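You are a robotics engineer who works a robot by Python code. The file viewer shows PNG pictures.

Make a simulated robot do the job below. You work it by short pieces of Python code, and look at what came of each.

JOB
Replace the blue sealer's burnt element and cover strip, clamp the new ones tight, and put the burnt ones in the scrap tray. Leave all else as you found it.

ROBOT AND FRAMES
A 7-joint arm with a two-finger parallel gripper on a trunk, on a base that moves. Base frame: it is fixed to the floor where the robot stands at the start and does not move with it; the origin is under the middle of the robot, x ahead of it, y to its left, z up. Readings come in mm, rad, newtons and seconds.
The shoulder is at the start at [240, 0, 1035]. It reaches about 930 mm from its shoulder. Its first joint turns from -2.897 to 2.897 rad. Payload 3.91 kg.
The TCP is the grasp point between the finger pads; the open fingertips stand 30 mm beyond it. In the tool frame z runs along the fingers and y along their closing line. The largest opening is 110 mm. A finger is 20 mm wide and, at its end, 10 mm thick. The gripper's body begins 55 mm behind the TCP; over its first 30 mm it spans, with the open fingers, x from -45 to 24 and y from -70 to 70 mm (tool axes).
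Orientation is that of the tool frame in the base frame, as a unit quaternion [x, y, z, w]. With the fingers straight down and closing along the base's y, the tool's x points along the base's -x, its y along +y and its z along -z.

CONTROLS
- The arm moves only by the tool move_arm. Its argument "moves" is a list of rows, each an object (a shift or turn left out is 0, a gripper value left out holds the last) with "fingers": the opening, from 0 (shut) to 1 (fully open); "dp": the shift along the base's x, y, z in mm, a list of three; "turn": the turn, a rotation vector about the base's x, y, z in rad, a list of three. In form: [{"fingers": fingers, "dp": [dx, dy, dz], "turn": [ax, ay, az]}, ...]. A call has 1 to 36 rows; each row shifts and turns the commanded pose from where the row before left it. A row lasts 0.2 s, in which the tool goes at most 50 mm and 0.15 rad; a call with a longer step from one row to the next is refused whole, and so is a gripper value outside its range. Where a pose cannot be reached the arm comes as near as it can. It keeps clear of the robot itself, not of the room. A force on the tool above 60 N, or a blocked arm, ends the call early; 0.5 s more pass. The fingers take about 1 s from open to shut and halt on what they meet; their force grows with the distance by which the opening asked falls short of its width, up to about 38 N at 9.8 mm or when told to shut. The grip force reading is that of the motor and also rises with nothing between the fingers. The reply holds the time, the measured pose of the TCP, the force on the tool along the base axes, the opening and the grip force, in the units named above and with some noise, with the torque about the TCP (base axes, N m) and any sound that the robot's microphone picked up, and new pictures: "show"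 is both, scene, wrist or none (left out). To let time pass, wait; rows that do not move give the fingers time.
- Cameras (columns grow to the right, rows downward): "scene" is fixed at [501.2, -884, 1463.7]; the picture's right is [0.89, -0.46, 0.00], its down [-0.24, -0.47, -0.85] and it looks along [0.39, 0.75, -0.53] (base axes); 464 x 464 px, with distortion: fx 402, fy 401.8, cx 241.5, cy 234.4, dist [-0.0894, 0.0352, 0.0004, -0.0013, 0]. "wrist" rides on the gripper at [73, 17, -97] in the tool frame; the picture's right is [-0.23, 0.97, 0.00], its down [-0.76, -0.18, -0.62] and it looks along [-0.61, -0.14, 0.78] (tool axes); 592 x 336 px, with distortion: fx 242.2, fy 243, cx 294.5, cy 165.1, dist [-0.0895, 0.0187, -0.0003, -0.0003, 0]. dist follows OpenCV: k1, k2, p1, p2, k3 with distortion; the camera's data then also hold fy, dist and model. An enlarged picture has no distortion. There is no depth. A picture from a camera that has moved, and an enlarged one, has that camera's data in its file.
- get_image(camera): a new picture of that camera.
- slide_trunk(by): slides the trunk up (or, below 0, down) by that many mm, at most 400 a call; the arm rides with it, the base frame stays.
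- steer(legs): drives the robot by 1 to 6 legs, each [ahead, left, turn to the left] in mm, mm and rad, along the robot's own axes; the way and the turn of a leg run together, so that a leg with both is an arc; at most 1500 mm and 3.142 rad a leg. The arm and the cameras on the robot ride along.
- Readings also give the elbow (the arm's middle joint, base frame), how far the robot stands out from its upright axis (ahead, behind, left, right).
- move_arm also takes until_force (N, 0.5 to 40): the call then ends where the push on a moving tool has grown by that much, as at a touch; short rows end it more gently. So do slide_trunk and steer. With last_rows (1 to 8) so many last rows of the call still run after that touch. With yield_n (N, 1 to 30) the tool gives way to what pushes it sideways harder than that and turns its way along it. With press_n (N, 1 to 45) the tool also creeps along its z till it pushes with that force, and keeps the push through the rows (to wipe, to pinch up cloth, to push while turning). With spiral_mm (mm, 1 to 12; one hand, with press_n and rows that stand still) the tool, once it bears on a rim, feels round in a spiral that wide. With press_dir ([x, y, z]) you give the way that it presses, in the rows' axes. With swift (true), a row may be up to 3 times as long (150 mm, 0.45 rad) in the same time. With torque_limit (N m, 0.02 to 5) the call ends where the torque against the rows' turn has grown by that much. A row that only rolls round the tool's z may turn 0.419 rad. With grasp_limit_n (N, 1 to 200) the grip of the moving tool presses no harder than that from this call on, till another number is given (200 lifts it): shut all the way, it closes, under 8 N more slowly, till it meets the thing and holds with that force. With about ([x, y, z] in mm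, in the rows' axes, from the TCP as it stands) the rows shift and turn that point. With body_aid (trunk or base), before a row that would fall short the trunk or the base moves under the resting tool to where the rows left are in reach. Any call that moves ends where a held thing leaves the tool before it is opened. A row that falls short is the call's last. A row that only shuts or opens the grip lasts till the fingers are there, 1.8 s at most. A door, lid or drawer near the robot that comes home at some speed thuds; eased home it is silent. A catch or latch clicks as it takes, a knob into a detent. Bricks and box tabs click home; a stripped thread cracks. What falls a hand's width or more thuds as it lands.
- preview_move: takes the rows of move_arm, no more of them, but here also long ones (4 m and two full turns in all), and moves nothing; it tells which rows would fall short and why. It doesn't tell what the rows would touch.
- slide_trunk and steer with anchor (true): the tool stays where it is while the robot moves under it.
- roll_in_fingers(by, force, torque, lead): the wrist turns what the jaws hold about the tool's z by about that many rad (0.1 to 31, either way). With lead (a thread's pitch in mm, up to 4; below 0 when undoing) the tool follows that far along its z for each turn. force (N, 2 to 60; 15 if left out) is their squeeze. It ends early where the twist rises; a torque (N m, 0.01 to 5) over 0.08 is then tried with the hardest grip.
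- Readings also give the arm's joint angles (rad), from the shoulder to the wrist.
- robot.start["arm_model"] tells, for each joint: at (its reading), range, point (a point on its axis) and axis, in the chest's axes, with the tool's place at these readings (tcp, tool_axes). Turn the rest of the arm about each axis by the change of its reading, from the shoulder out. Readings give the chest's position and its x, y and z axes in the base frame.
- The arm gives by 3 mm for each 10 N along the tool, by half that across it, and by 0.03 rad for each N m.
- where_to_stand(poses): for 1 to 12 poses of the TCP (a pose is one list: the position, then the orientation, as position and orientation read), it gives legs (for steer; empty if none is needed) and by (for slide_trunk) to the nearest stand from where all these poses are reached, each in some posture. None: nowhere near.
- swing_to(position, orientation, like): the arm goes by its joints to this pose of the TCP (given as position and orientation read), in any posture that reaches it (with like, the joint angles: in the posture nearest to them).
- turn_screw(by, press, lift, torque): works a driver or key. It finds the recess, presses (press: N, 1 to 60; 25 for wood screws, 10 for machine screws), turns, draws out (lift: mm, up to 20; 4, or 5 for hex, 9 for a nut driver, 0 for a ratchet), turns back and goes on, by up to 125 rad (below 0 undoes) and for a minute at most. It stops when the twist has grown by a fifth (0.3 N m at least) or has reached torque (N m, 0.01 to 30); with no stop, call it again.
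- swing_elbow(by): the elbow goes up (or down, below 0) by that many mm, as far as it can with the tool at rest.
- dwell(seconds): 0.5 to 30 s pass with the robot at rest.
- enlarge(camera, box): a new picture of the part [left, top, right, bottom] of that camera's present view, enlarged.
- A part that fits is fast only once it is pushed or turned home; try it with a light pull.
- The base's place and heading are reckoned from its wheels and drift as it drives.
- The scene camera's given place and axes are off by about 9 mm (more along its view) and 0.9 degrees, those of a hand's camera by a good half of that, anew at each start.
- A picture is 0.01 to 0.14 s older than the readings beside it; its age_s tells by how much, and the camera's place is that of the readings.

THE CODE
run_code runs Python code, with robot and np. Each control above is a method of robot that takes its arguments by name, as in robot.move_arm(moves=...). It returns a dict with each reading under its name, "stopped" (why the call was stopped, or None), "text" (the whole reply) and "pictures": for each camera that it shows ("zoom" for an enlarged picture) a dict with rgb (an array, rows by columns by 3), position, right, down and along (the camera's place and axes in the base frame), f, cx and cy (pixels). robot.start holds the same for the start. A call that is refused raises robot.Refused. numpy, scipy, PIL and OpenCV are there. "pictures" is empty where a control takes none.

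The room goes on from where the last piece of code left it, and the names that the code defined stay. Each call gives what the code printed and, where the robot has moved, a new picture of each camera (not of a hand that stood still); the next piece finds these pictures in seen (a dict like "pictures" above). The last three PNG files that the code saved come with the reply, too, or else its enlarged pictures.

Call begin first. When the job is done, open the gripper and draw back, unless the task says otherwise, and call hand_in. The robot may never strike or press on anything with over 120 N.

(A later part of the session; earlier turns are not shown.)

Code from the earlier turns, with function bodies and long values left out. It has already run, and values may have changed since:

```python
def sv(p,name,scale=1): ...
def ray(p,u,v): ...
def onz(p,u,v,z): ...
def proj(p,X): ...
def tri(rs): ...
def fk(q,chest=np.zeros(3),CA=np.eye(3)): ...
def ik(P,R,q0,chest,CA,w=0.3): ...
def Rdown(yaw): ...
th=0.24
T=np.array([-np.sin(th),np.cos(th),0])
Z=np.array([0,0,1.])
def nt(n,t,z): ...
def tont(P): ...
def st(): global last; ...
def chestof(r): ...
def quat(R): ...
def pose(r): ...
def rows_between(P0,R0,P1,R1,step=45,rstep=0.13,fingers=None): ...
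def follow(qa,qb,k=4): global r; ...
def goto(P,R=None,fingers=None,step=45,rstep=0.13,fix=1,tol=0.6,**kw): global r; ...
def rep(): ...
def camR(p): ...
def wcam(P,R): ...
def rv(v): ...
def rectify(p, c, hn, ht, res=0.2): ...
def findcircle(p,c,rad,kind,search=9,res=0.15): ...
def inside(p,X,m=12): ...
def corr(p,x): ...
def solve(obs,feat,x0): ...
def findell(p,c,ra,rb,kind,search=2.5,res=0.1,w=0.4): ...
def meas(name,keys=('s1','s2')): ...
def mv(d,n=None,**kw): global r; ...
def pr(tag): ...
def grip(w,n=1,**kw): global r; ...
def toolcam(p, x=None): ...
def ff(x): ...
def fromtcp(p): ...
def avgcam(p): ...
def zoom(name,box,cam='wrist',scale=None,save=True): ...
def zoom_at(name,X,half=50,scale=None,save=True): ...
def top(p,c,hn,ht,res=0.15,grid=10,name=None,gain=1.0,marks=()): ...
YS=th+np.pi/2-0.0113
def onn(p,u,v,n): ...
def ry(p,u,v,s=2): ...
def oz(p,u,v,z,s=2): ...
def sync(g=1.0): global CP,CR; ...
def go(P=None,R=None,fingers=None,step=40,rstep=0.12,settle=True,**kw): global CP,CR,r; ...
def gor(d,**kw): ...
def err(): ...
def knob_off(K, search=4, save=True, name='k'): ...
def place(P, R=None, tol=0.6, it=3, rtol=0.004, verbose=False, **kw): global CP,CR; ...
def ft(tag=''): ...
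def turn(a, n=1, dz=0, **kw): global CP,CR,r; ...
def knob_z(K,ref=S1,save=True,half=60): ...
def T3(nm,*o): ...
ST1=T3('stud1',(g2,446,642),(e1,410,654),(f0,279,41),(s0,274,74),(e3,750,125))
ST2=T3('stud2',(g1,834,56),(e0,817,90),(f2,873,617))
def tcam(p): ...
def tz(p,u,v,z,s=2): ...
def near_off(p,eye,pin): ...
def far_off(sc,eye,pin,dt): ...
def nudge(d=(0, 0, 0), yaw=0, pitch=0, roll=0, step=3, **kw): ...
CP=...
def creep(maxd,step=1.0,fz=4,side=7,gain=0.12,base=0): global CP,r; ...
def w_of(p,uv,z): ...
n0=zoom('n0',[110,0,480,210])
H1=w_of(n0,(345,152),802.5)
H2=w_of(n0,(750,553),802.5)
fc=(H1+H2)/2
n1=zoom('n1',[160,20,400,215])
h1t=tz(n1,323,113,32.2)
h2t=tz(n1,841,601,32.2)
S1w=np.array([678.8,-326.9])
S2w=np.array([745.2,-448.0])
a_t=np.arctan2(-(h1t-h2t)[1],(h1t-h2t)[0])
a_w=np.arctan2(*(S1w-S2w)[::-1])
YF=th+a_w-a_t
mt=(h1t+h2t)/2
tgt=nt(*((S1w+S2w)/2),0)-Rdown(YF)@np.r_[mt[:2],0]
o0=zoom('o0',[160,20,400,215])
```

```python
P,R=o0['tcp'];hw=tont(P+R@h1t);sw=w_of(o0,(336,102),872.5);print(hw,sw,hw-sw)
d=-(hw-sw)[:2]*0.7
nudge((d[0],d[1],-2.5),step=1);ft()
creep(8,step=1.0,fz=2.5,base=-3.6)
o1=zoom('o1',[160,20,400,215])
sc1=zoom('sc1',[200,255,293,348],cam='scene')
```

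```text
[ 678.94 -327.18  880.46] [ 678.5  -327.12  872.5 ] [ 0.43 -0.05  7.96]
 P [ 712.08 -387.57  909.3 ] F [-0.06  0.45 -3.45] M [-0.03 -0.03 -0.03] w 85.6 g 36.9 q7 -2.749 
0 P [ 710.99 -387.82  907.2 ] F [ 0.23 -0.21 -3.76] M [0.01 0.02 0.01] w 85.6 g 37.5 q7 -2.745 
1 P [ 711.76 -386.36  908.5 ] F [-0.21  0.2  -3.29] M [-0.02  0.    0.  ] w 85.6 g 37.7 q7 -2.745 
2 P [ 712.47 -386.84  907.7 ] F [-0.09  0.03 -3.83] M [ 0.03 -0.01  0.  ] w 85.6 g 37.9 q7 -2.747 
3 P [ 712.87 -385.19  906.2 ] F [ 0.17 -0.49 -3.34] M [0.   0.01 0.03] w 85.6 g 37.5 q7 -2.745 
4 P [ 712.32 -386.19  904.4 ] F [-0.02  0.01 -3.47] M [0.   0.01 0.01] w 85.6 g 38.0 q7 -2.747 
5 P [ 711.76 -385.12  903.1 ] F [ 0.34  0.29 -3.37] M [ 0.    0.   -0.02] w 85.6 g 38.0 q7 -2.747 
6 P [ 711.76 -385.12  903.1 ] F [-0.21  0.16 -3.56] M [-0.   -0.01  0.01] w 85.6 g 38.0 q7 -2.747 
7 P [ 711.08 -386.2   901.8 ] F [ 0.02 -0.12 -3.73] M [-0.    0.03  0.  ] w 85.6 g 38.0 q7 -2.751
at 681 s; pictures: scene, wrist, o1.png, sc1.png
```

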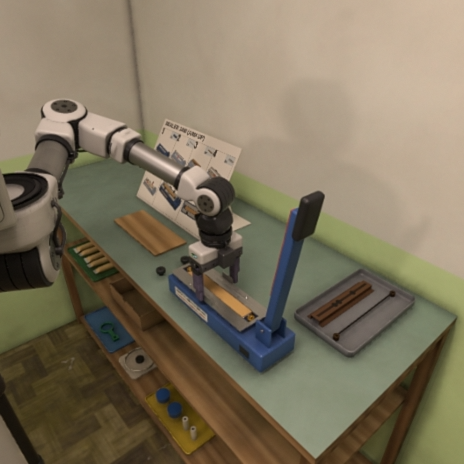

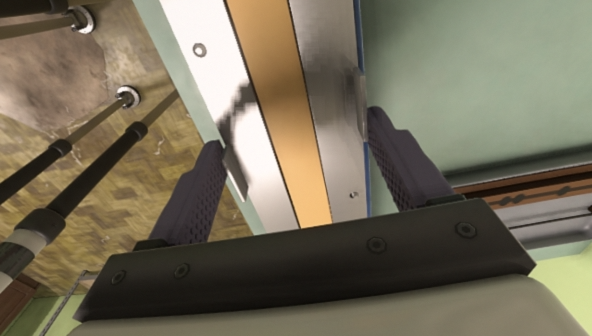

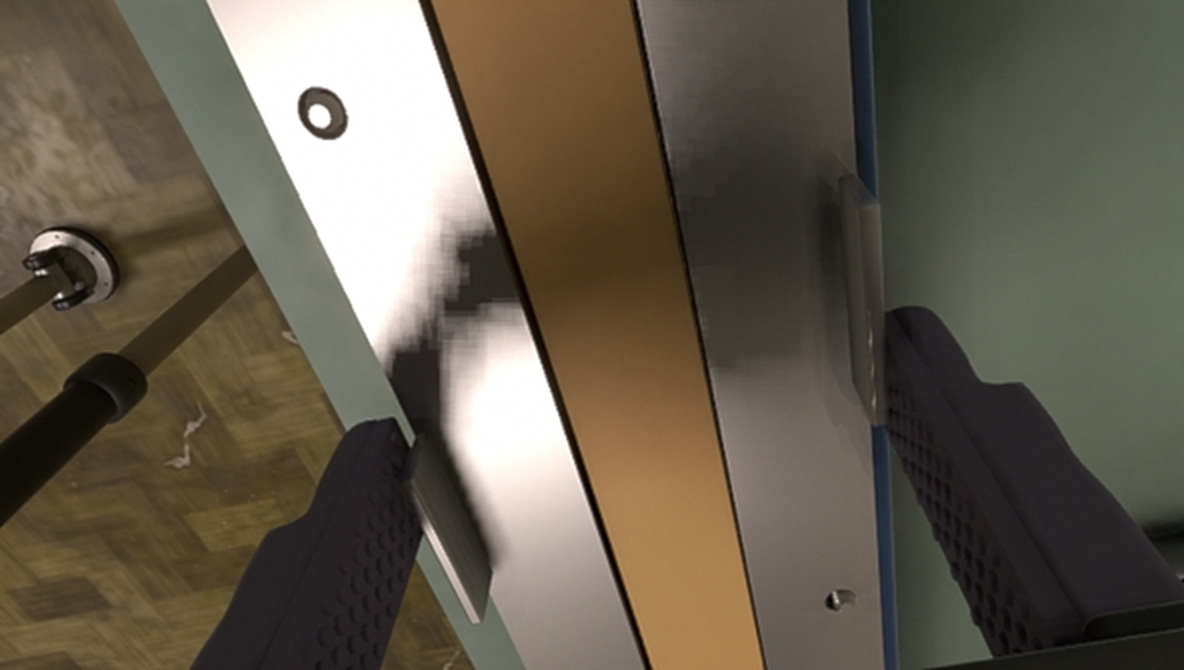

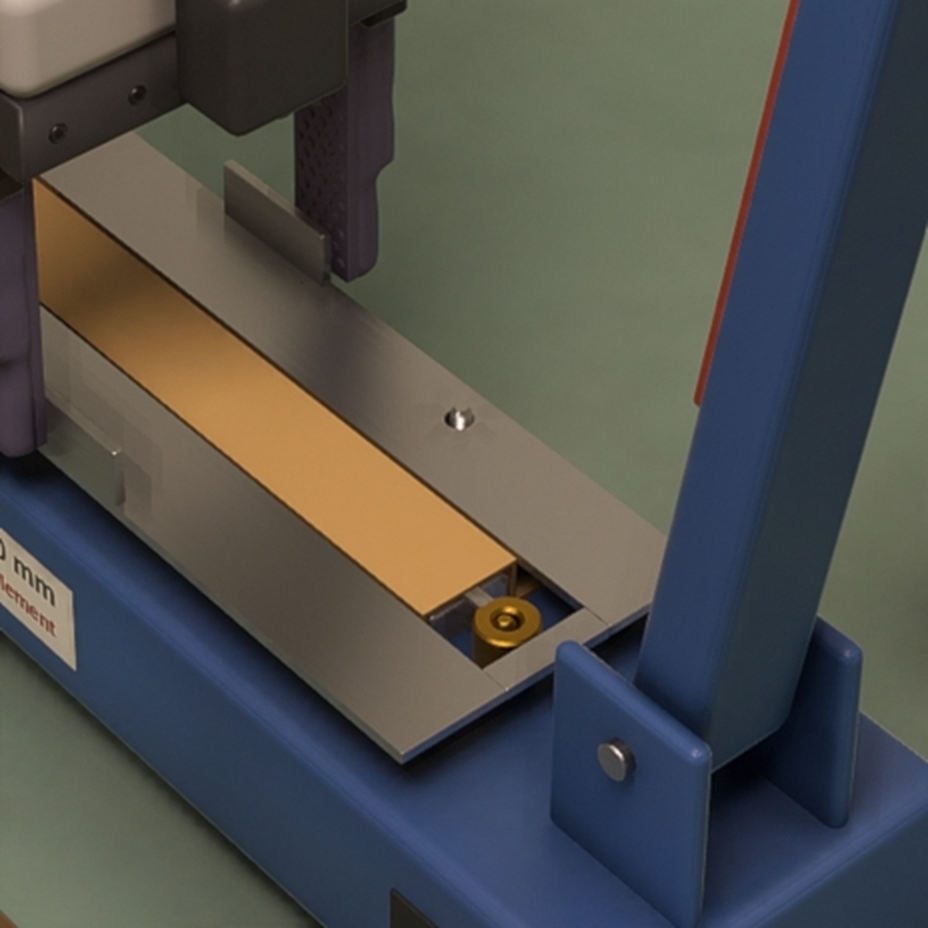

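```python
creep(15,step=1.25,fz=5,base=-3.6)
o1=zoom('o1',[160,20,400,215])
zoom('sc',[165,240,280,355],cam='scene')
```

```text
0 P [ 711.95 -386.    901.4 ] F [-0.17 -0.25 -3.75] M [ 0.01  0.01 -0.04] w 85.6 g 38.3 q7 -2.749 
1 P [ 712.54 -386.96  899.3 ] F [ 0.01 -0.49 -3.5 ] M [-0.01 -0.01  0.02] w 85.6 g 37.8 q7 -2.752 
2 P [ 711.98 -386.72  898.  ] F [ 0.02 -0.29 -3.9 ] M [-0.   -0.01 -0.01] w 85.6 g 37.9 q7 -2.752 
3 P [ 714.18 -385.72  897.1 ] F [-0.17 -0.01 -3.64] M [-0.01 -0.02 -0.01] w 85.6 g 37.8 q7 -2.752 
4 P [ 712.47 -386.84  895.6 ] F [-0.1   0.31 -3.42] M [ 0.    0.   -0.02] w 85.6 g 38.0 q7 -2.754 
5 P [ 711.85 -388.96  895.4 ] F [-0.17  0.11 -3.67] M [-0.02  0.   -0.03] w 85.6 g 37.5 q7 -2.756 
6 P [ 712.15 -387.28  894.3 ] F [ 0.33  0.01 -3.6 ] M [-0.04 -0.02  0.02] w 85.6 g 37.5 q7 -2.758 
7 P [ 711.33 -386.46  893.3 ] F [ 0.15  0.29 -2.88] M [-0.01  0.    0.  ] w 85.6 g 37.4 q7 -2.758 
8 P [ 711.3  -386.56  893.3 ] F [-0.48  0.29 -0.4 ] M [ 0.   -0.02  0.03] w 85.6 g 37.8 q7 -2.758 
9 P [ 711.57 -386.73  893.3 ] F [-1.37  1.8   2.72] M [ 0.01 -0.    0.02] w 85.6 g 37.5 q7 -2.758
at 692 s; pictures: scene, wrist, o1.png, sc.png
```

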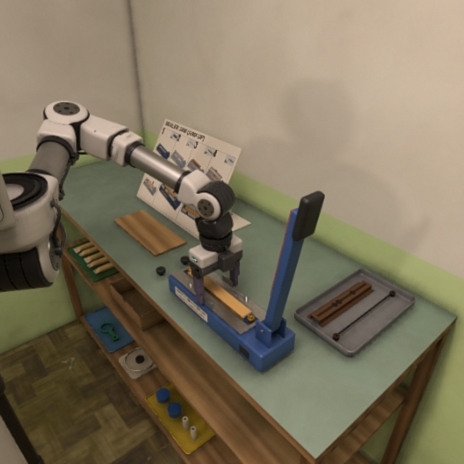

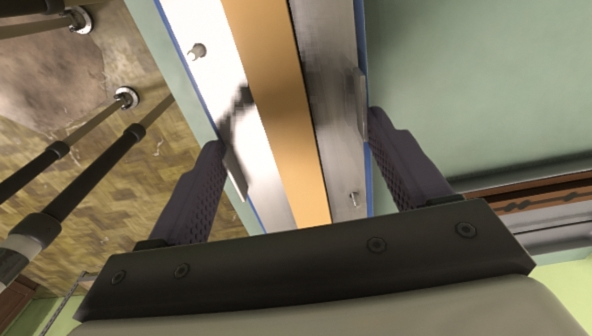

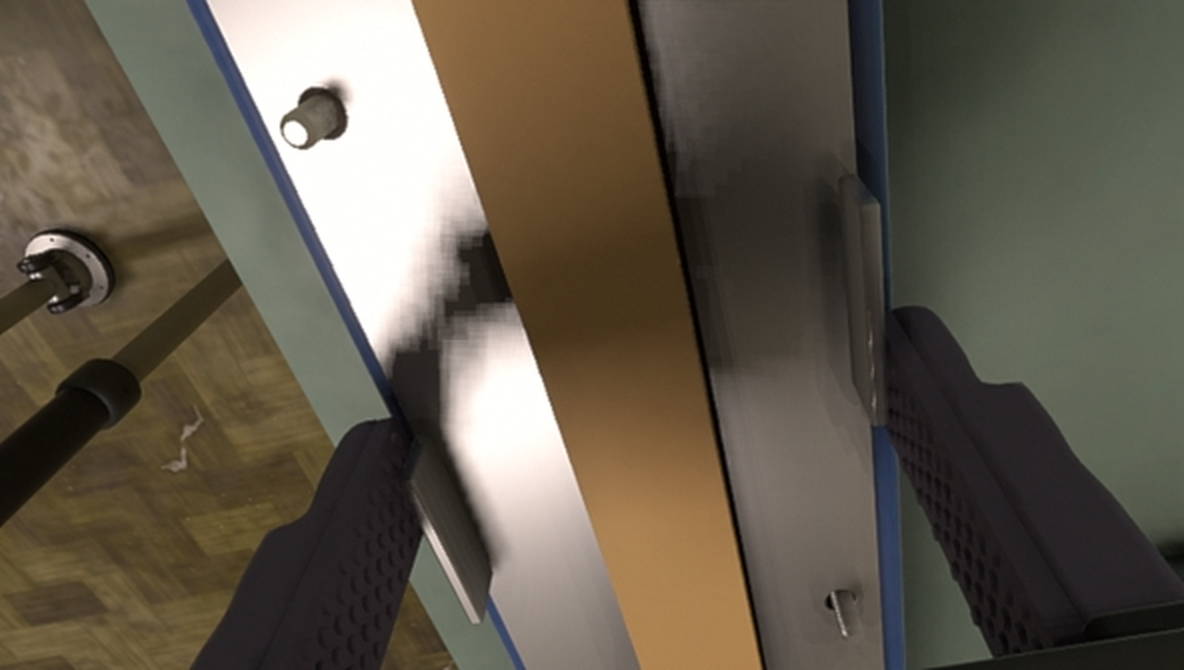

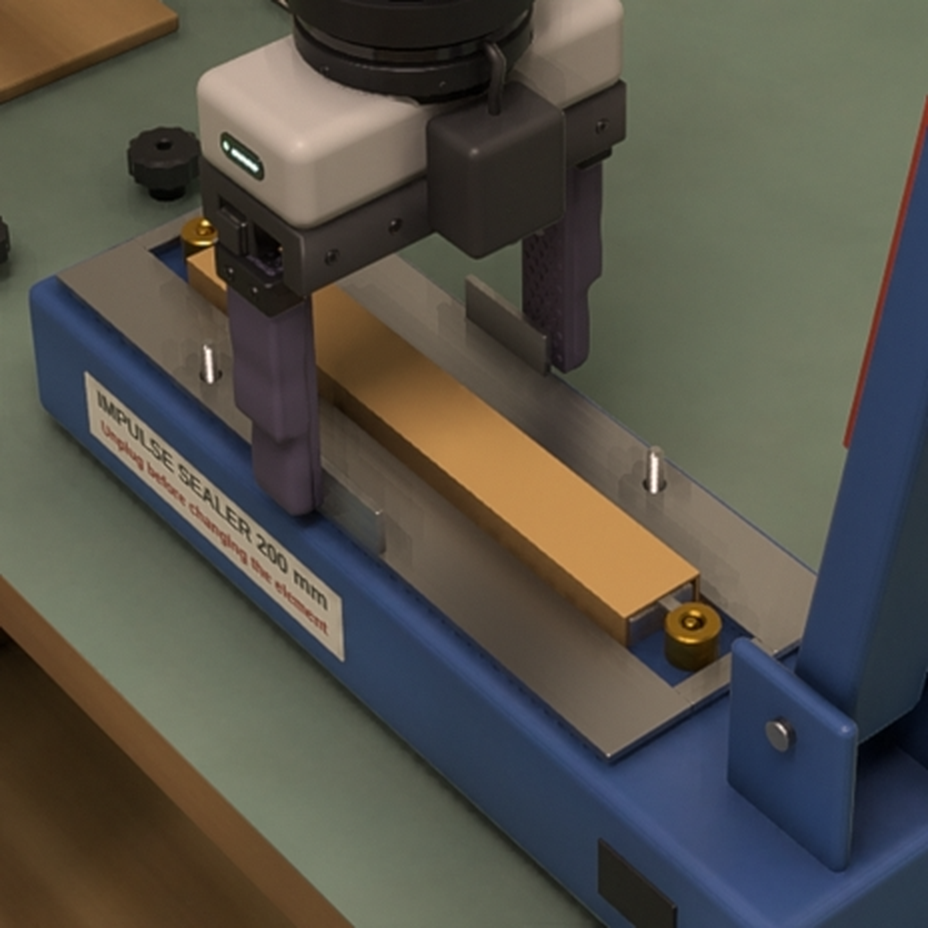

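```python
gor((0,0,0.8));grip(104,3);r=robot.dwell(seconds=0.5);ft()
gor((0,0,20),step=5);gor((0,0,35),settle=False)
go(nt(688.5,-169.3,945),Rdown(th+np.pi/2),fingers=42/110,step=35,settle=False)
place(nt(688.5,-169.3,862),step=25,it=2);rep()
KA=np.array([688.5,-169.3,820.])
off=knob_off(KA)
```

```text
P [ 710.98 -386.17  892.1 ] F [ 0.17 -0.11 -0.43] M [-0.   -0.01 -0.01] w 103.5 g 0.1 q7 -2.756 
ntz [ 686.62 -168.95  862.1 ] yaw-th 1.5718 zaxis [   -5.     3. -1000.] F [-0.8   0.92  0.8 ] w 41.4 g 0.1 q [-1.59, 1.765, 1.831, 2.18, 1.559, 1.253, -2.147] elb [ 385.61  -14.06 1179.5 ] None
knob [ 687.9 -169.5  820. ] 0.52 [ 687.8 -169.5  820. ] 0.94 tool xy [-0.85  1.  ] off nt [ 1.01 -0.85]
at 702 s; pictures: scene, wrist, k.png
```

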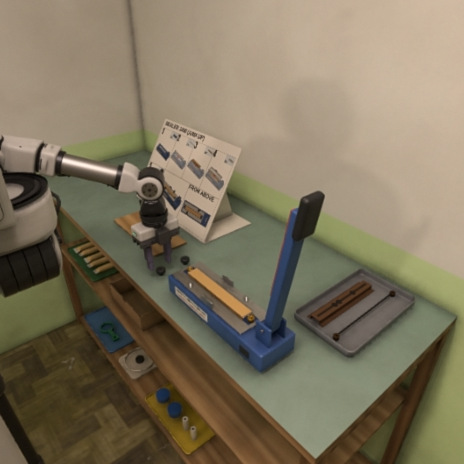

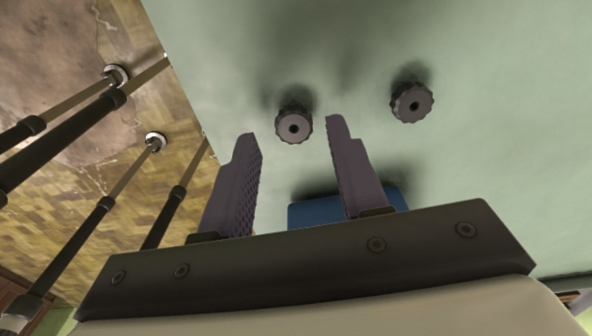

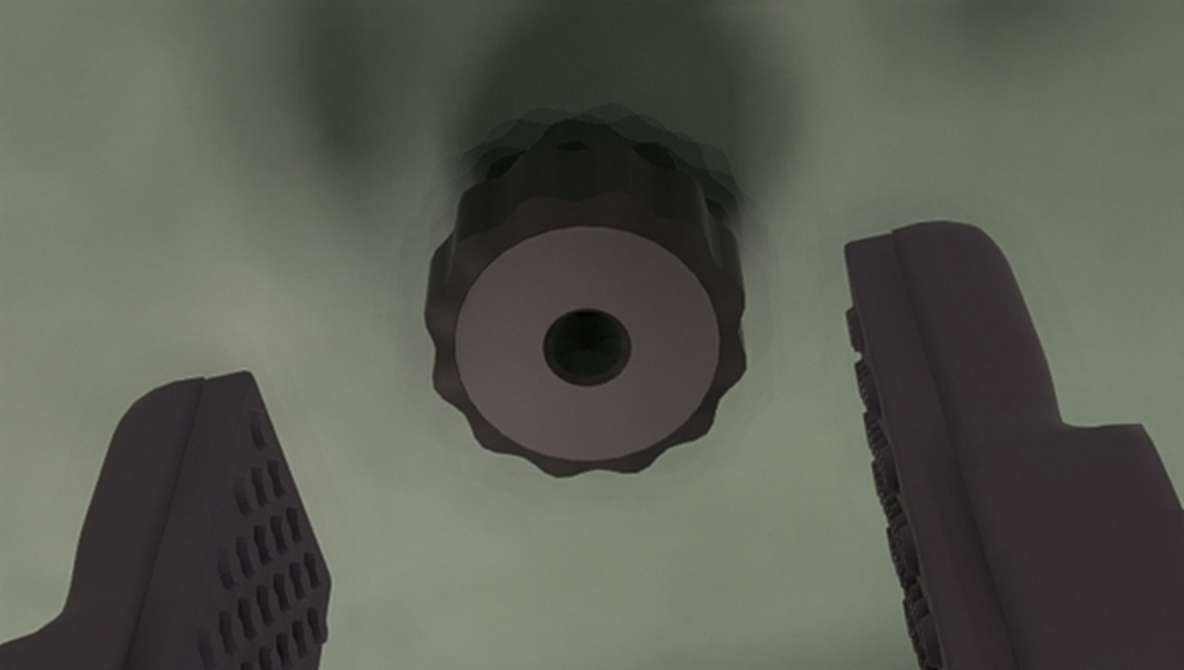

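```python
def centre_on(K,z,it=3,tol=0.6):
    for i in range(it):
        off=knob_off(K,save=(i==it-1));dz=z-r['position'][2]
        if np.linalg.norm(off[:2])<tol and abs(dz)<0.9:break
        gor((0.8*off[0],0.8*off[1],0.7*dz),step=2)
    return off
KA=np.array([687.9,-169.5,820.])
place(nt(KA[0],KA[1],842),step=4,it=1,until_force=4)
centre_on(KA,842,it=4);off=knob_off(KA);rep()
grip(0,3);r=robot.dwell(seconds=0.6);ft('grip')
off=knob_off(KA,name='kg')
```

```text
knob [ 688.4 -168.5  820. ] 0.48 [ 688.3 -168.5  820. ] 0.88 tool xy [0.97 0.8 ] off nt [0.8  0.97]
knob [ 688.8 -169.7  820. ] 0.5 [ 688.7 -169.6  820. ] 0.9 tool xy [ 0.81 -0.57] off nt [-0.57  0.81]
knob [ 689. -169.  820.] 0.5 [ 688.9 -169.   820. ] 0.9 tool xy [-0.42  0.09] off nt [ 0.09 -0.42]
knob [ 688.5 -169.6  820. ] 0.5 [ 688.5 -169.5  820. ] 0.9 tool xy [-0.54  0.07] off nt [ 0.07 -0.54]
knob [ 688.5 -169.6  820. ] 0.5 [ 688.5 -169.5  820. ] 0.9 tool xy [-0.54  0.07] off nt [ 0.07 -0.54]
ntz [ 688.47 -169.82  842.5 ] yaw-th 1.5702 zaxis [   -7.     5. -1000.] F [ 0.8  -0.09 -1.5 ] w 41.4 g 0.0 q [-1.581, 1.737, 1.859, 2.171, 1.595, 1.246, -2.154] elb [ 385.15  -10.04 1164.3 ] None
grip P [ 688.47 -169.82  842.5 ] F [-0.17  0.36 -0.4 ] M [ 0.   -0.04  0.01] w 24.2 g 37.4 q7 -2.154 
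knob [ 688.5 -169.6  820. ] 0.56 [ 688.4 -169.6  820. ] 0.87 tool xy [-0.7  -0.04] off nt [-0.04 -0.7 ]
at 710 s; pictures: scene, wrist, k.png, kg.png
```

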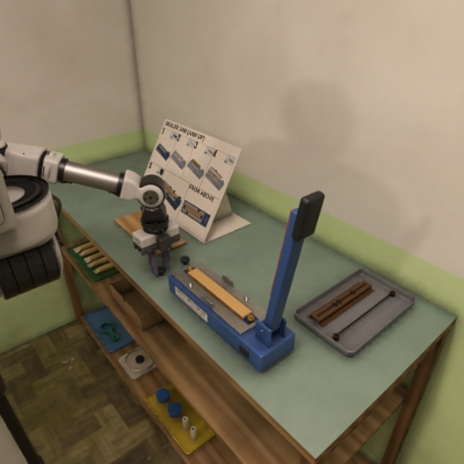

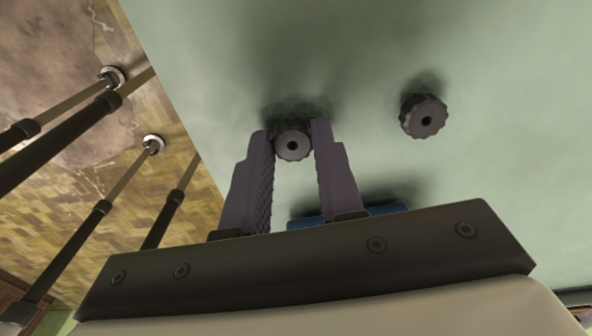

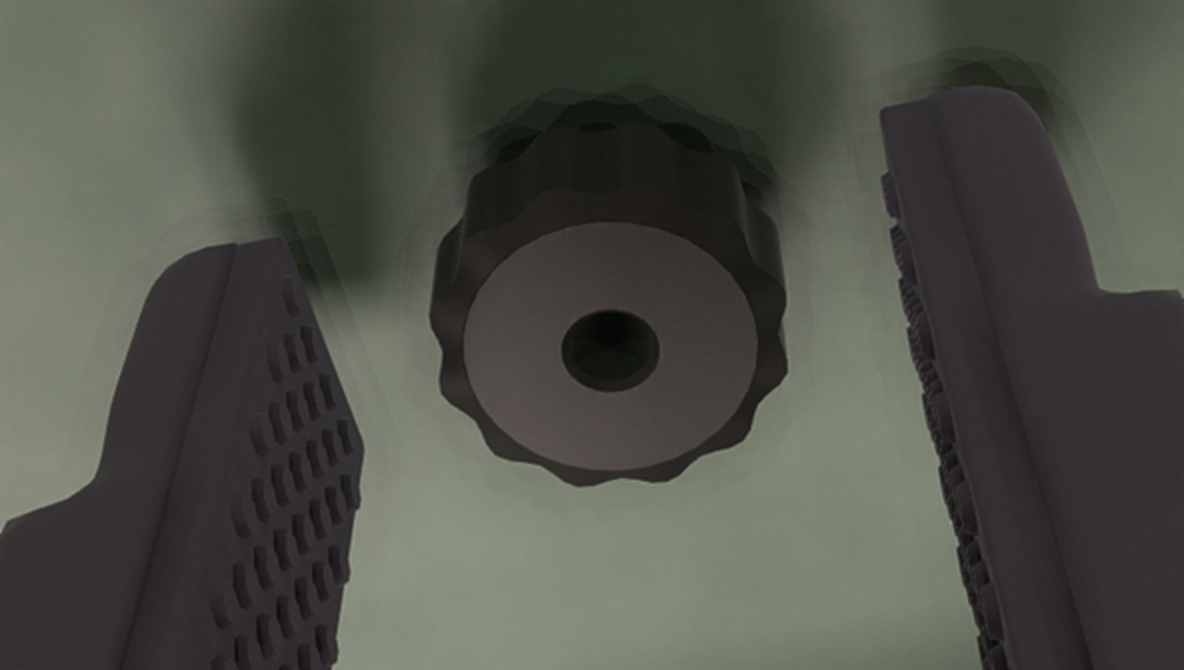

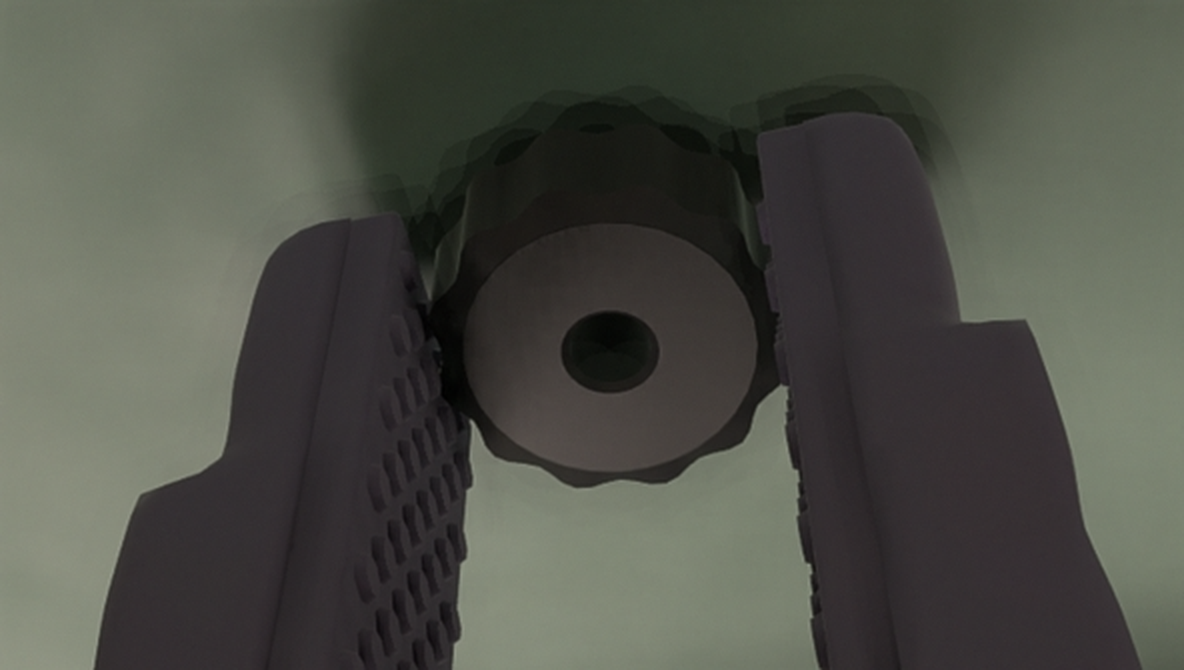

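```python
KT=np.array([-0.5,0,22.3])
gor((0,0,15),step=5);gor((0,0,90),settle=False)
go(nt(678.8,-326.4,945),Rdown(th+1.5),step=30);place(nt(678.8,-326.4,936),it=1);rep()
u0=zoom_at('u0',nt(678.8,-327,880),half=40)
```

```text
ntz [ 679.31 -327.15  936.5 ] yaw-th 1.5021 zaxis [    1.    -2. -1000.] F [-0.97  0.24  0.3 ] w 24.2 g 38.0 q [-1.335, 1.895, 1.641, 2.389, 1.396, 1.285, -2.532] elb [ 468.35  -49.55 1236.4 ] None
at 717 s; pictures: scene, wrist, u0.png
```

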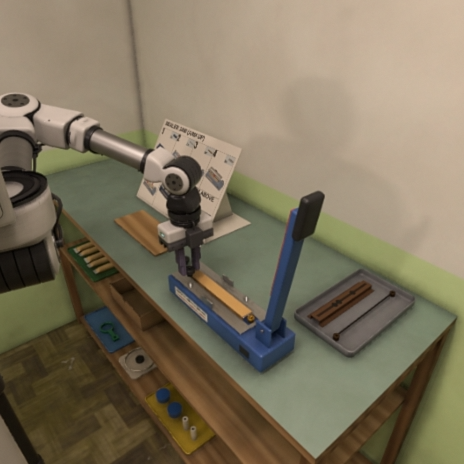

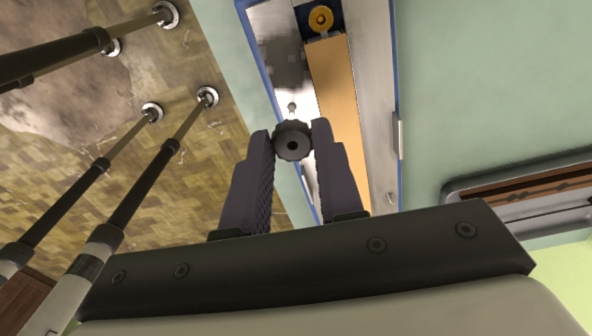

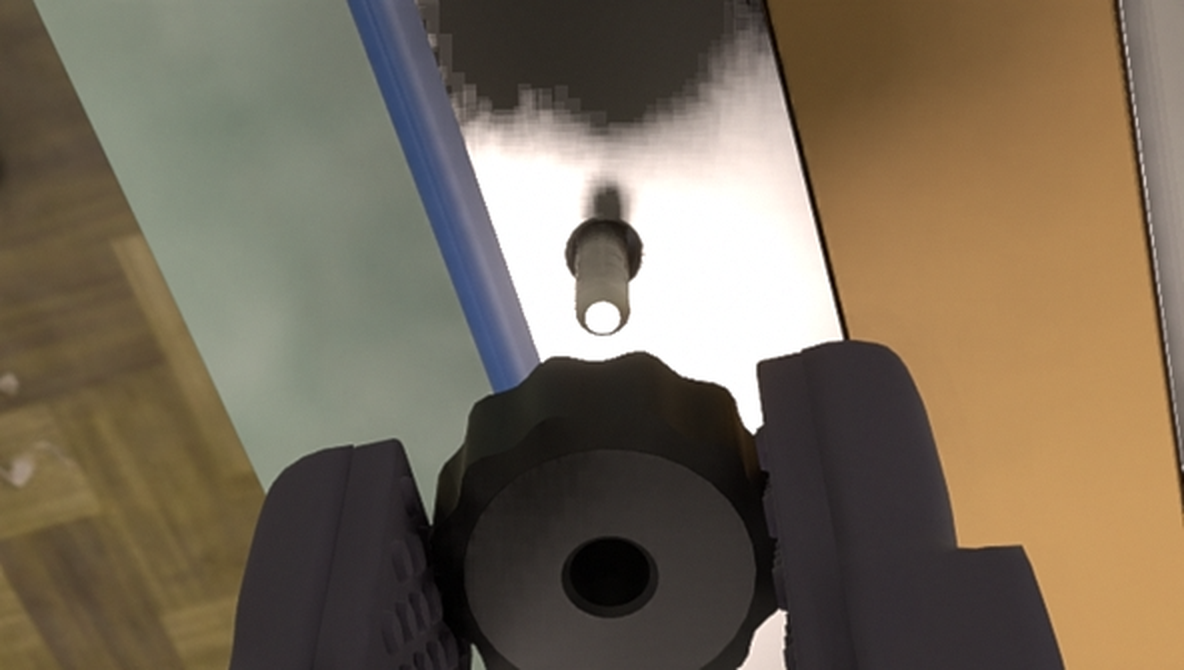

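```python
P,R=u0['tcp'];kt=tz(u0,610,577,22.3);kw=tont(P+R@(kt+[0,0,20]));sw=w_of(u0,(602,317),872.5);print(kt,kw,sw,kw-sw)
d=-(kw-sw)[:2]
nudge((d[0]*0.8,d[1]*0.8,-18),step=2);rep()
u1=zoom_at('u1',nt(678.8,-327,880),half=40)
sc2=zoom('sc2',[155,240,233,318],cam='scene')
```

```text
[-0.52  0.1  22.3 ] [ 679.43 -327.74  894.2 ] [ 679.03 -327.87  872.5 ] [ 0.4   0.13 21.7 ]
ntz [ 678.56 -328.1   917.1 ] yaw-th 1.5021 zaxis [    1.    -2. -1000.] F [-0.68 -0.25  0.6 ] w 24.2 g 37.3 q [-1.314, 1.874, 1.698, 2.389, 1.452, 1.26, -2.55] elb [ 474.85  -45.27 1228.4 ] None
at 720 s; pictures: scene, wrist, u1.png, sc2.png
```

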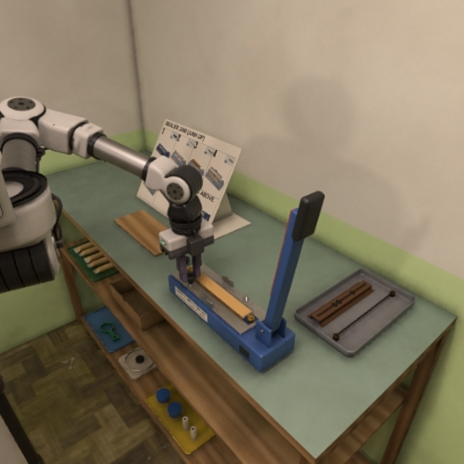

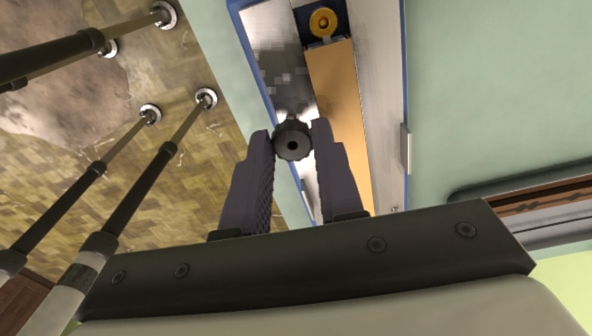

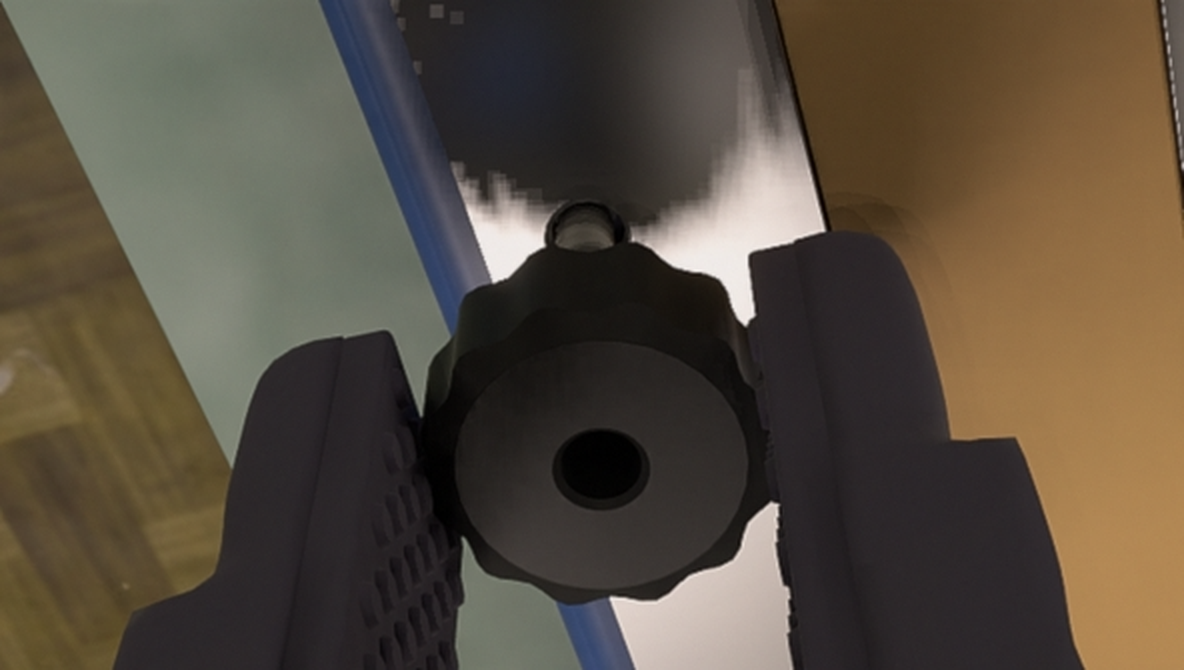

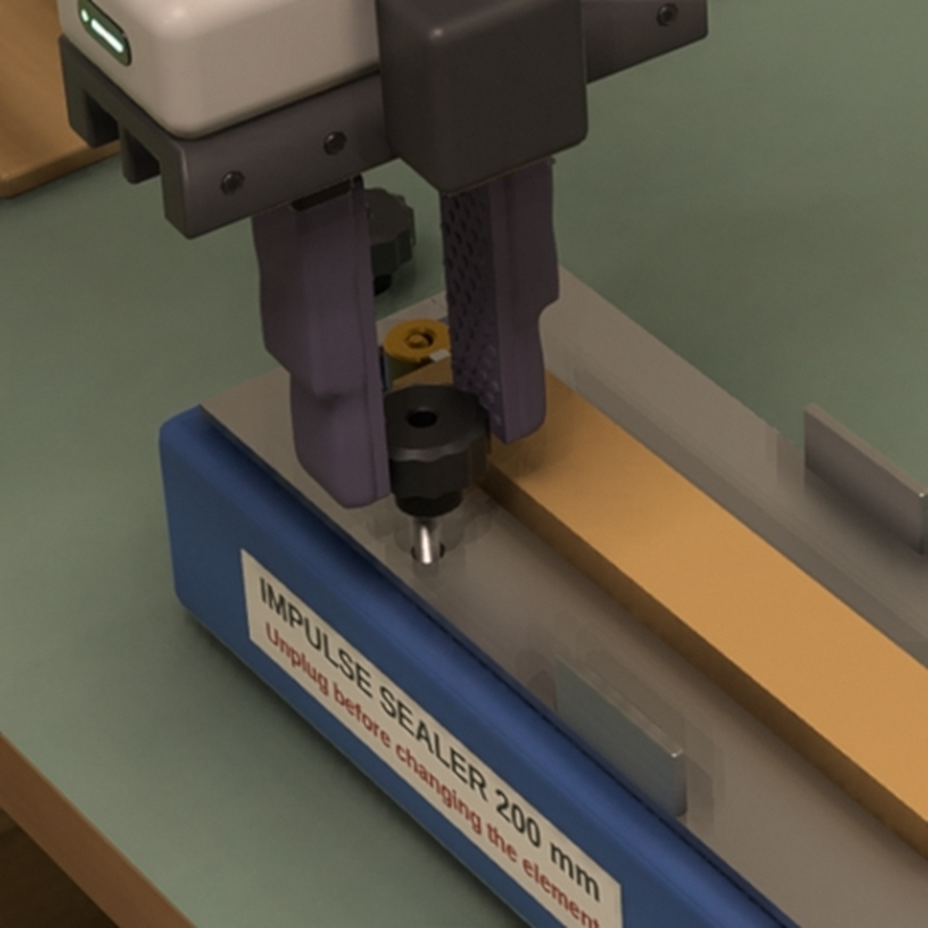

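```python
P,R=u1['tcp'];kw=tont(P+R@(kt+[0,0,20]));hw=w_of(u1,(588,236),860);print(kw,hw,kw-hw)
d=-(kw-hw)[:2]*0.6
nudge((d[0],d[1],-1),step=1)
creep(14,step=1.0,fz=3.5)
u1=zoom_at('u1',nt(678.8,-327,880),half=40)
sc2=zoom('sc2',[155,240,233,318],cam='scene')
```

```text
[ 678.68 -328.69  874.8 ] [ 678.05 -327.93  860.  ] [ 0.62 -0.76 14.8 ]
0 P [ 678.99 -327.59  916.7 ] F [-0.2   0.27 -0.15] M [ 0.    0.02 -0.01] w 24.2 g 38.1 q7 -2.552 
1 P [ 678.31 -327.01  915.1 ] F [-0.27  0.02  0.27] M [-0.01 -0.01 -0.04] w 24.2 g 37.8 q7 -2.553 
2 P [ 678.38 -327.13  913.2 ] F [-0.04  0.72 -0.06] M [ 0.02  0.04 -0.02] w 24.2 g 38.3 q7 -2.555 
3 P [ 679.09 -327.2   912.1 ] F [ 0.    0.56 -0.31] M [-0.   -0.01  0.04] w 24.2 g 38.2 q7 -2.555 
4 P [ 678.48 -326.74  912.2 ] F [ 0.29  0.16 -0.16] M [-0.01  0.01  0.01] w 24.2 g 38.3 q7 -2.555 
5 P [ 678.75 -327.32  909.6 ] F [0.14 0.05 0.04] M [0.02 0.   0.  ] w 24.2 g 37.9 q7 -2.557 
6 P [ 678.51 -327.88  909.4 ] F [ 0.26  0.48 -0.59] M [-0.02 -0.03  0.  ] w 24.2 g 38.1 q7 -2.557 
7 P [ 678.96 -326.04  907.4 ] F [-0.6   0.18 -0.09] M [0.01 0.04 0.  ] w 24.2 g 38.0 q7 -2.557 
8 P [ 679.08 -326.37  907.4 ] F [-1.95  0.85 -0.17] M [ 0.04  0.07 -0.01] w 24.2 g 37.7 q7 -2.557 
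9 P [ 678.96 -326.04  905.9 ] F [-0.06  2.34 -0.33] M [0.08 0.09 0.04] w 24.2 g 37.9 q7 -2.562 
10 P [ 679.06 -326.06  905.9 ] F [-2.19  2.71  3.01] M [0.1  0.07 0.02] w 24.2 g 38.0 q7 -2.56 
11 P [ 678.96 -326.04  905.9 ] F [-0.34  0.9   5.21] M [ 0.07  0.14 -0.02] w 24.2 g 37.5 q7 -2.56
at 734 s; pictures: scene, wrist, u1.png, sc2.png
```

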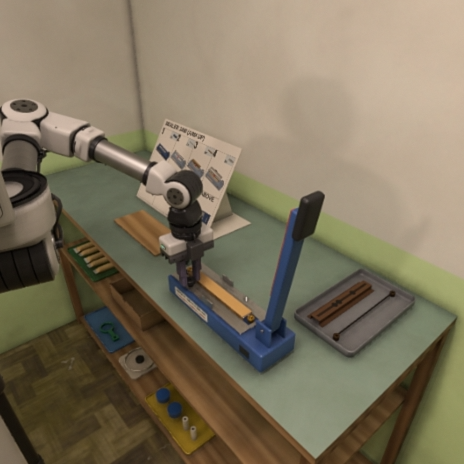

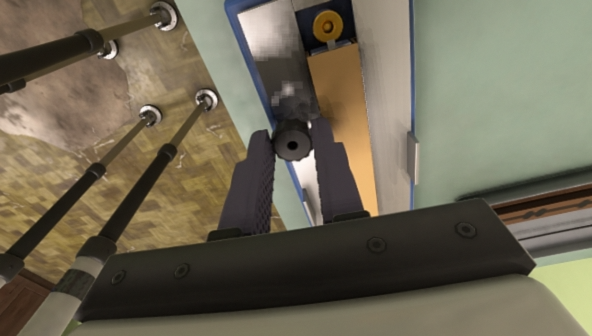

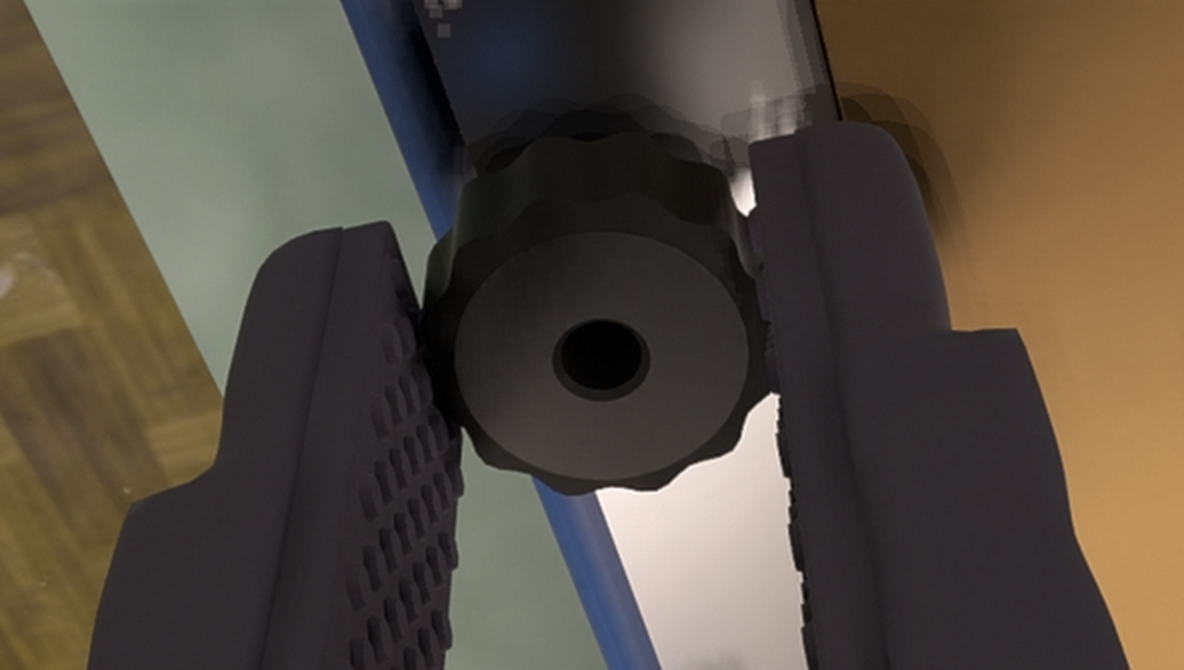

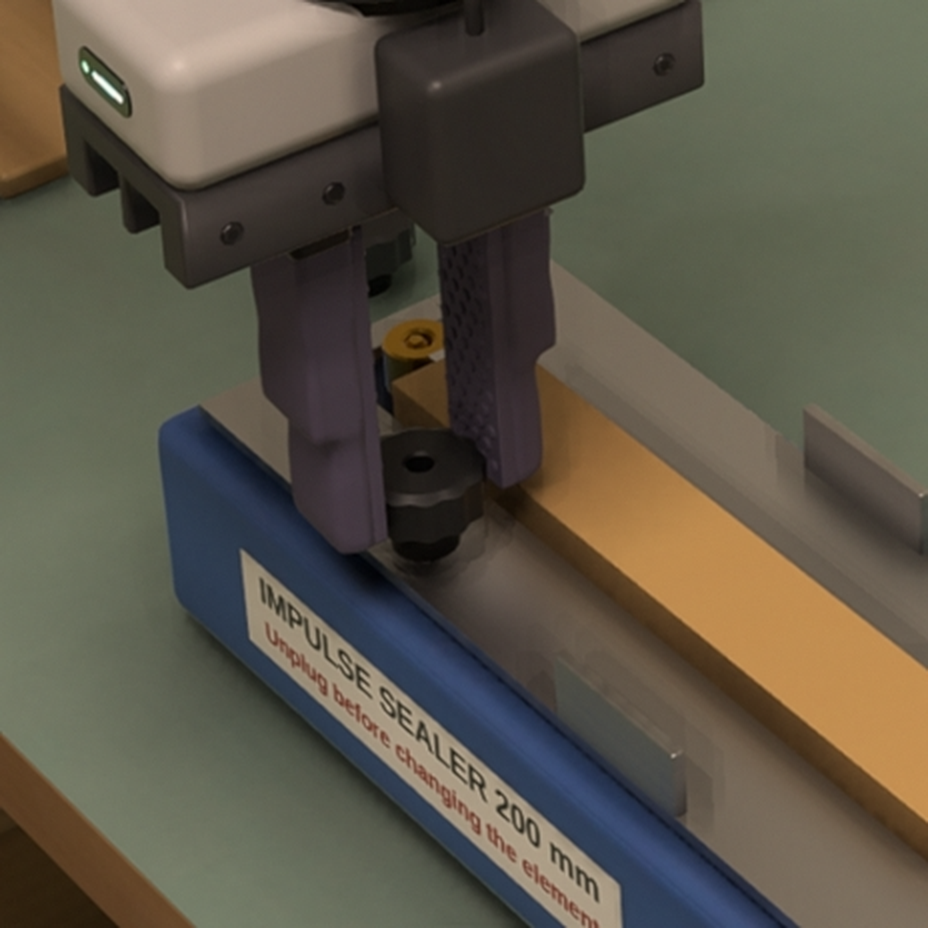

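```python
for i in range(7):
    turn(-0.4,n=2,dz=-0.05);r=robot.dwell(seconds=0.5);ft(i)
    if r['stopped'] or abs(r['ft_torque'][2])>0.2:break
# light pull
for i in range(3):
    r=robot.move_arm(moves=[{'dp':[0,0,0.5]}]*2+[{}]*3);CP=CP+Z;ft('pull')
    if r.get('mean force',r['contact_force'])[2]<-2:break
```

```text
0 P [ 679.25 -326.11  905.8 ] F [-0.2   0.19  5.04] M [0.   0.05 0.01] w 24.2 g 38.1 q7 -2.157 
1 P [ 678.76 -325.16  906.4 ] F [ 0.17 -0.34  5.16] M [0.   0.09 0.  ] w 24.2 g 37.4 q7 -1.763 
2 P [ 678.91 -325.41  906.3 ] F [-1.13 -1.32  5.03] M [0.01 0.07 0.02] w 24.2 g 38.2 q7 -1.361 
3 P [ 678.94 -325.72  906.3 ] F [ 0.62 -3.83  4.78] M [-0.01 -0.01  0.01] w 24.2 g 38.0 q7 -0.963 
4 P [ 679.5  -328.02  905.7 ] F [ 0.07 -2.92  1.73] M [-0.02 -0.04  0.02] w 24.2 g 37.9 q7 -0.565 
5 P [ 679.14 -328.24  905.7 ] F [ 0.98 -4.69  1.68] M [ 0.   -0.03  0.05] w 24.1 g 38.0 q7 -0.166 
6 P [ 678.92 -327.88  905.4 ] F [-1.01 -2.56  4.94] M [-0.15 -0.19  0.04] w 24.1 g 37.9 q7 0.23 
pull P [ 678.82 -327.86  905.4 ] F [-0.99 -2.75 -0.72] M [-0.06 -0.29  0.05] w 24.1 g 38.5 q7 0.229 
pull P [ 678.82 -327.86  905.4 ] F [-0.89 -3.02 -3.51] M [-0.1  -0.28  0.04] w 24.1 g 38.2 q7 0.229
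at 745 s; pictures: scene, wrist
```

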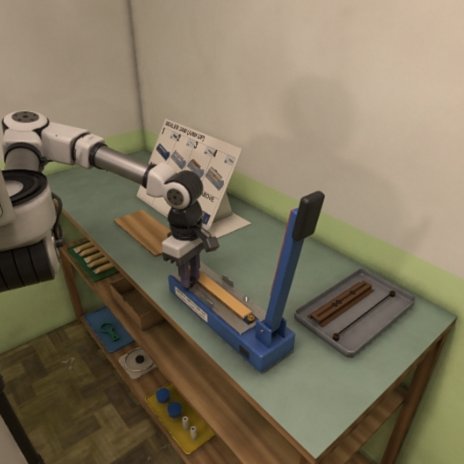

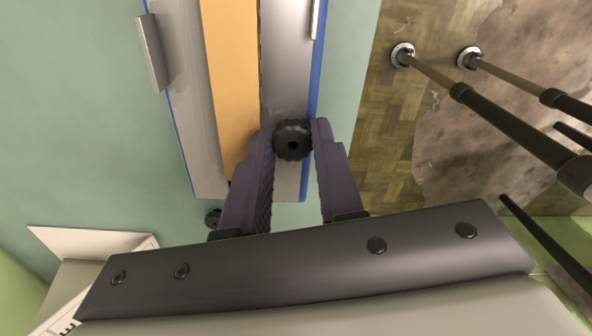

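```python
gor((0,0,-1),settle=False);grip(37,3);r=robot.dwell(seconds=0.5);ft();sync(0.5)
place(nt(678.7,-327,906),Rdown(th+0.25),it=2);rep()
centre_on(np.array([678.7,-327,883.7]),906,it=2,tol=0.8)
r=robot.roll_in_fingers(by=18,force=15,lead=0.9);print(r['text']);sync();rep()
```

```text
P [ 678.8  -327.95  905.4 ] F [-0.58  0.23 -0.07] M [-0.01 -0.01 -0.03] w 37.5 g 0.0 q7 0.227 
ntz [ 678.53 -327.37  906.2 ] yaw-th 0.2509 zaxis [    2.     2. -1000.] F [ 0.02  0.1  -0.2 ] w 37.5 g 0.1 q [-1.309, 1.831, 1.719, 2.391, 1.499, 1.279, -1.316] elb [ 475.71  -43.42 1212.6 ] None
knob [ 678.6 -326.3  883.7] 0.3 [ 678.7 -326.4  883.7] 0.87 tool xy [0.44 0.05] off nt [0.44 0.06]
time: 811.5
position: [736.8, -156.9, 902.2]
orientation: [-0.615, 0.788, -0.008, 0.0]
contact_force: [1.0, 0.6, 0.2]
mean force: [-0.14, -0.07, -0.06]
ft_torque: [-0.01, 0.04, -0.01]
grip_width: 38.5
grasp_force: 0.1
joint angles: [-1.309, 1.873, 1.749, 2.393, 1.485, 1.216, 1.002]
elbow: [474.7, 69.0, 1227.1]
trunk travel left (down, up): [-639.0, 44.0]
robot x, y, heading: [194.7, -328.2, 0.226]
stands out: [627.0, 340.0, 400.0, 340.0]
chest position: [330.6, -298.2, 1123.7]
chest axes: [[0.9742, 0.2256, 0.0], [-0.2256, 0.9742, 0.0], [0.0, 0.0, 1.0]]
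fingers rolled: 17.994
strokes: 7
ntz [ 678.39 -327.54  902.2 ] yaw-th -2.0562 zaxis [    7.   -15. -1000.] F [1.11 0.35 0.2 ] w 38.5 g 0.1 q [-1.309, 1.873, 1.749, 2.393, 1.485, 1.216, 1.002] elb [ 477.5   -45.82 1227.1 ] None
at 812 s; pictures: scene, wrist, 833_zoom.png
```

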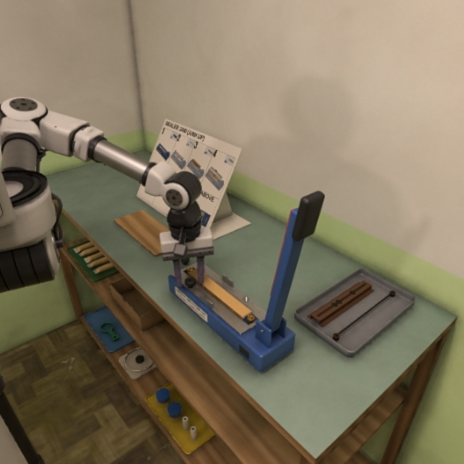

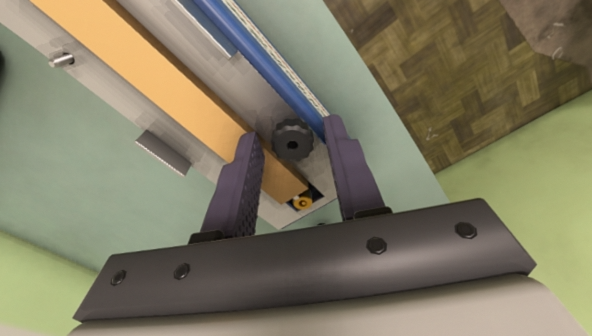

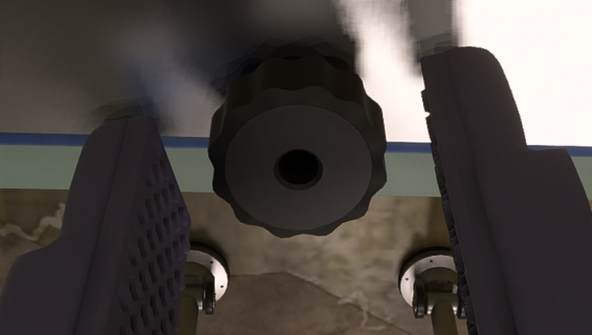

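```python
def Mz(n=3):
    global r
    v=[]
    for i in range(n):
        r=robot.dwell(seconds=0.5);v.append(r['ft_torque'][2])
    return float(np.mean(v))
def stroke(K,y0,total,limit,step=0.3,z=None,zk=None,n=1):
    # clockwise stroke from yaw th+y0; returns (turned, torque)
    global r
    z=z or K[2]+22.3
    grip(37,2);sync(0.5)
    place(nt(K[0],K[1],z),Rdown(th+y0),it=1,rstep=0.14)
    centre_on(K,z,it=3,tol=0.7)
    grip(0,2);r=robot.dwell(seconds=0.5)
    a=0;log=[];m=0
    while a<total-1e-6:
        Fm=np.array(r.get('mean force',r['contact_force']))
        d=np.r_[np.clip(0.1*Fm[:2]*(np.abs(Fm[:2])>1.5),-.5,.5),-0.9*step/6.28+np.clip(0.15*Fm[2]*(abs(Fm[2])>2),-.5,.5)]
        k=int(np.ceil(step/0.1))
        r=robot.move_arm(moves=[{'turn':[0,0,-step/k],'dp':(d/k).tolist()}]*k,torque_limit=max(limit-m,0.06)+0.03)
        stopped=r['stopped'];sync()
        a+=step;m=Mz(n);log.append((round(a,2),round(m,3),r['grip_width']))
        if stopped:print(stopped)
        if m>limit or stopped:break
    print(log);ft()
    return a,m
a,m=stroke(np.array([678.7,-326.8,880.8]),1.45,3.0,0.09)
```

```text
STOP None time: 816.0
position: [734.7, -155.1, 903.5]
orientation: [0.342, 0.94, -0.003, 0.0]
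contact_force: [0.1, 0.3, 1.0]
ft_torque: [0.0, 0.0, 0.0]
grip_width: 36.6
grasp_force: 0.0
joint angles: [-1.337, 1.627, 1.63, 2.388, 1.571, 1.485, 3.019]
elbow: [469.6, 87.4, 1137.4]
out of reach, approached as far as the arm can: row 15 (row 15: joint 7 at its end (1 is at the shoulder); short by 0.0 mm and 0.07 rad)
joints allow a turn about the tool's z of: [0.0, -5.934]
trunk travel left (down, up): [-639.0, 44.0]
robot x, y, heading: [194.6, -328.2, 0.226]
stands out: [626.0, 340.0, 409.0, 340.0]
chest position: [331.1, -297.3, 1118.8]
chest axes: [[0.9742, 0.2257, 0.0001], [-0.2257, 0.9742, 0.0], [-0.0001, -0.0001, 1.0]]
knob [ 679.5 -327.6  880.8] 0.17 [ 679.6 -327.3  880.8] 0.8 tool xy [-2.12 -0.04] off nt [ 1.22 -1.73]
knob [ 678.5 -327.4  880.8] 0.15 [ 678.7 -327.   880.8] 0.75 tool xy [0.25 0.36] off nt [0.14 0.41]
knob [ 679.5 -327.   880.8] 0.17 [ 679.6 -326.7  880.8] 0.76 tool xy [1.   0.53] off nt [-0.17  1.12]
[(0.3, -0.03, 23.9), (0.6, 0.04, 23.9), (0.9, 0.0, 23.9), (1.2, 0.0, 23.9), (1.5, -0.03, 23.9), (1.8, -0.02, 23.9), (2.1, -0.04, 23.9), (2.4, 0.01, 23.8), (2.7, 0.02, 23.8), (3.0, -0.04, 23.8)]
 P [ 678.51 -327.47  901.4 ] F [  0.89 -12.5   -5.38] M [-0.23 -0.08 -0.04] w 23.8 g 37.7 q7 3.014
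at 829 s; pictures: scene, wrist, k.png
```

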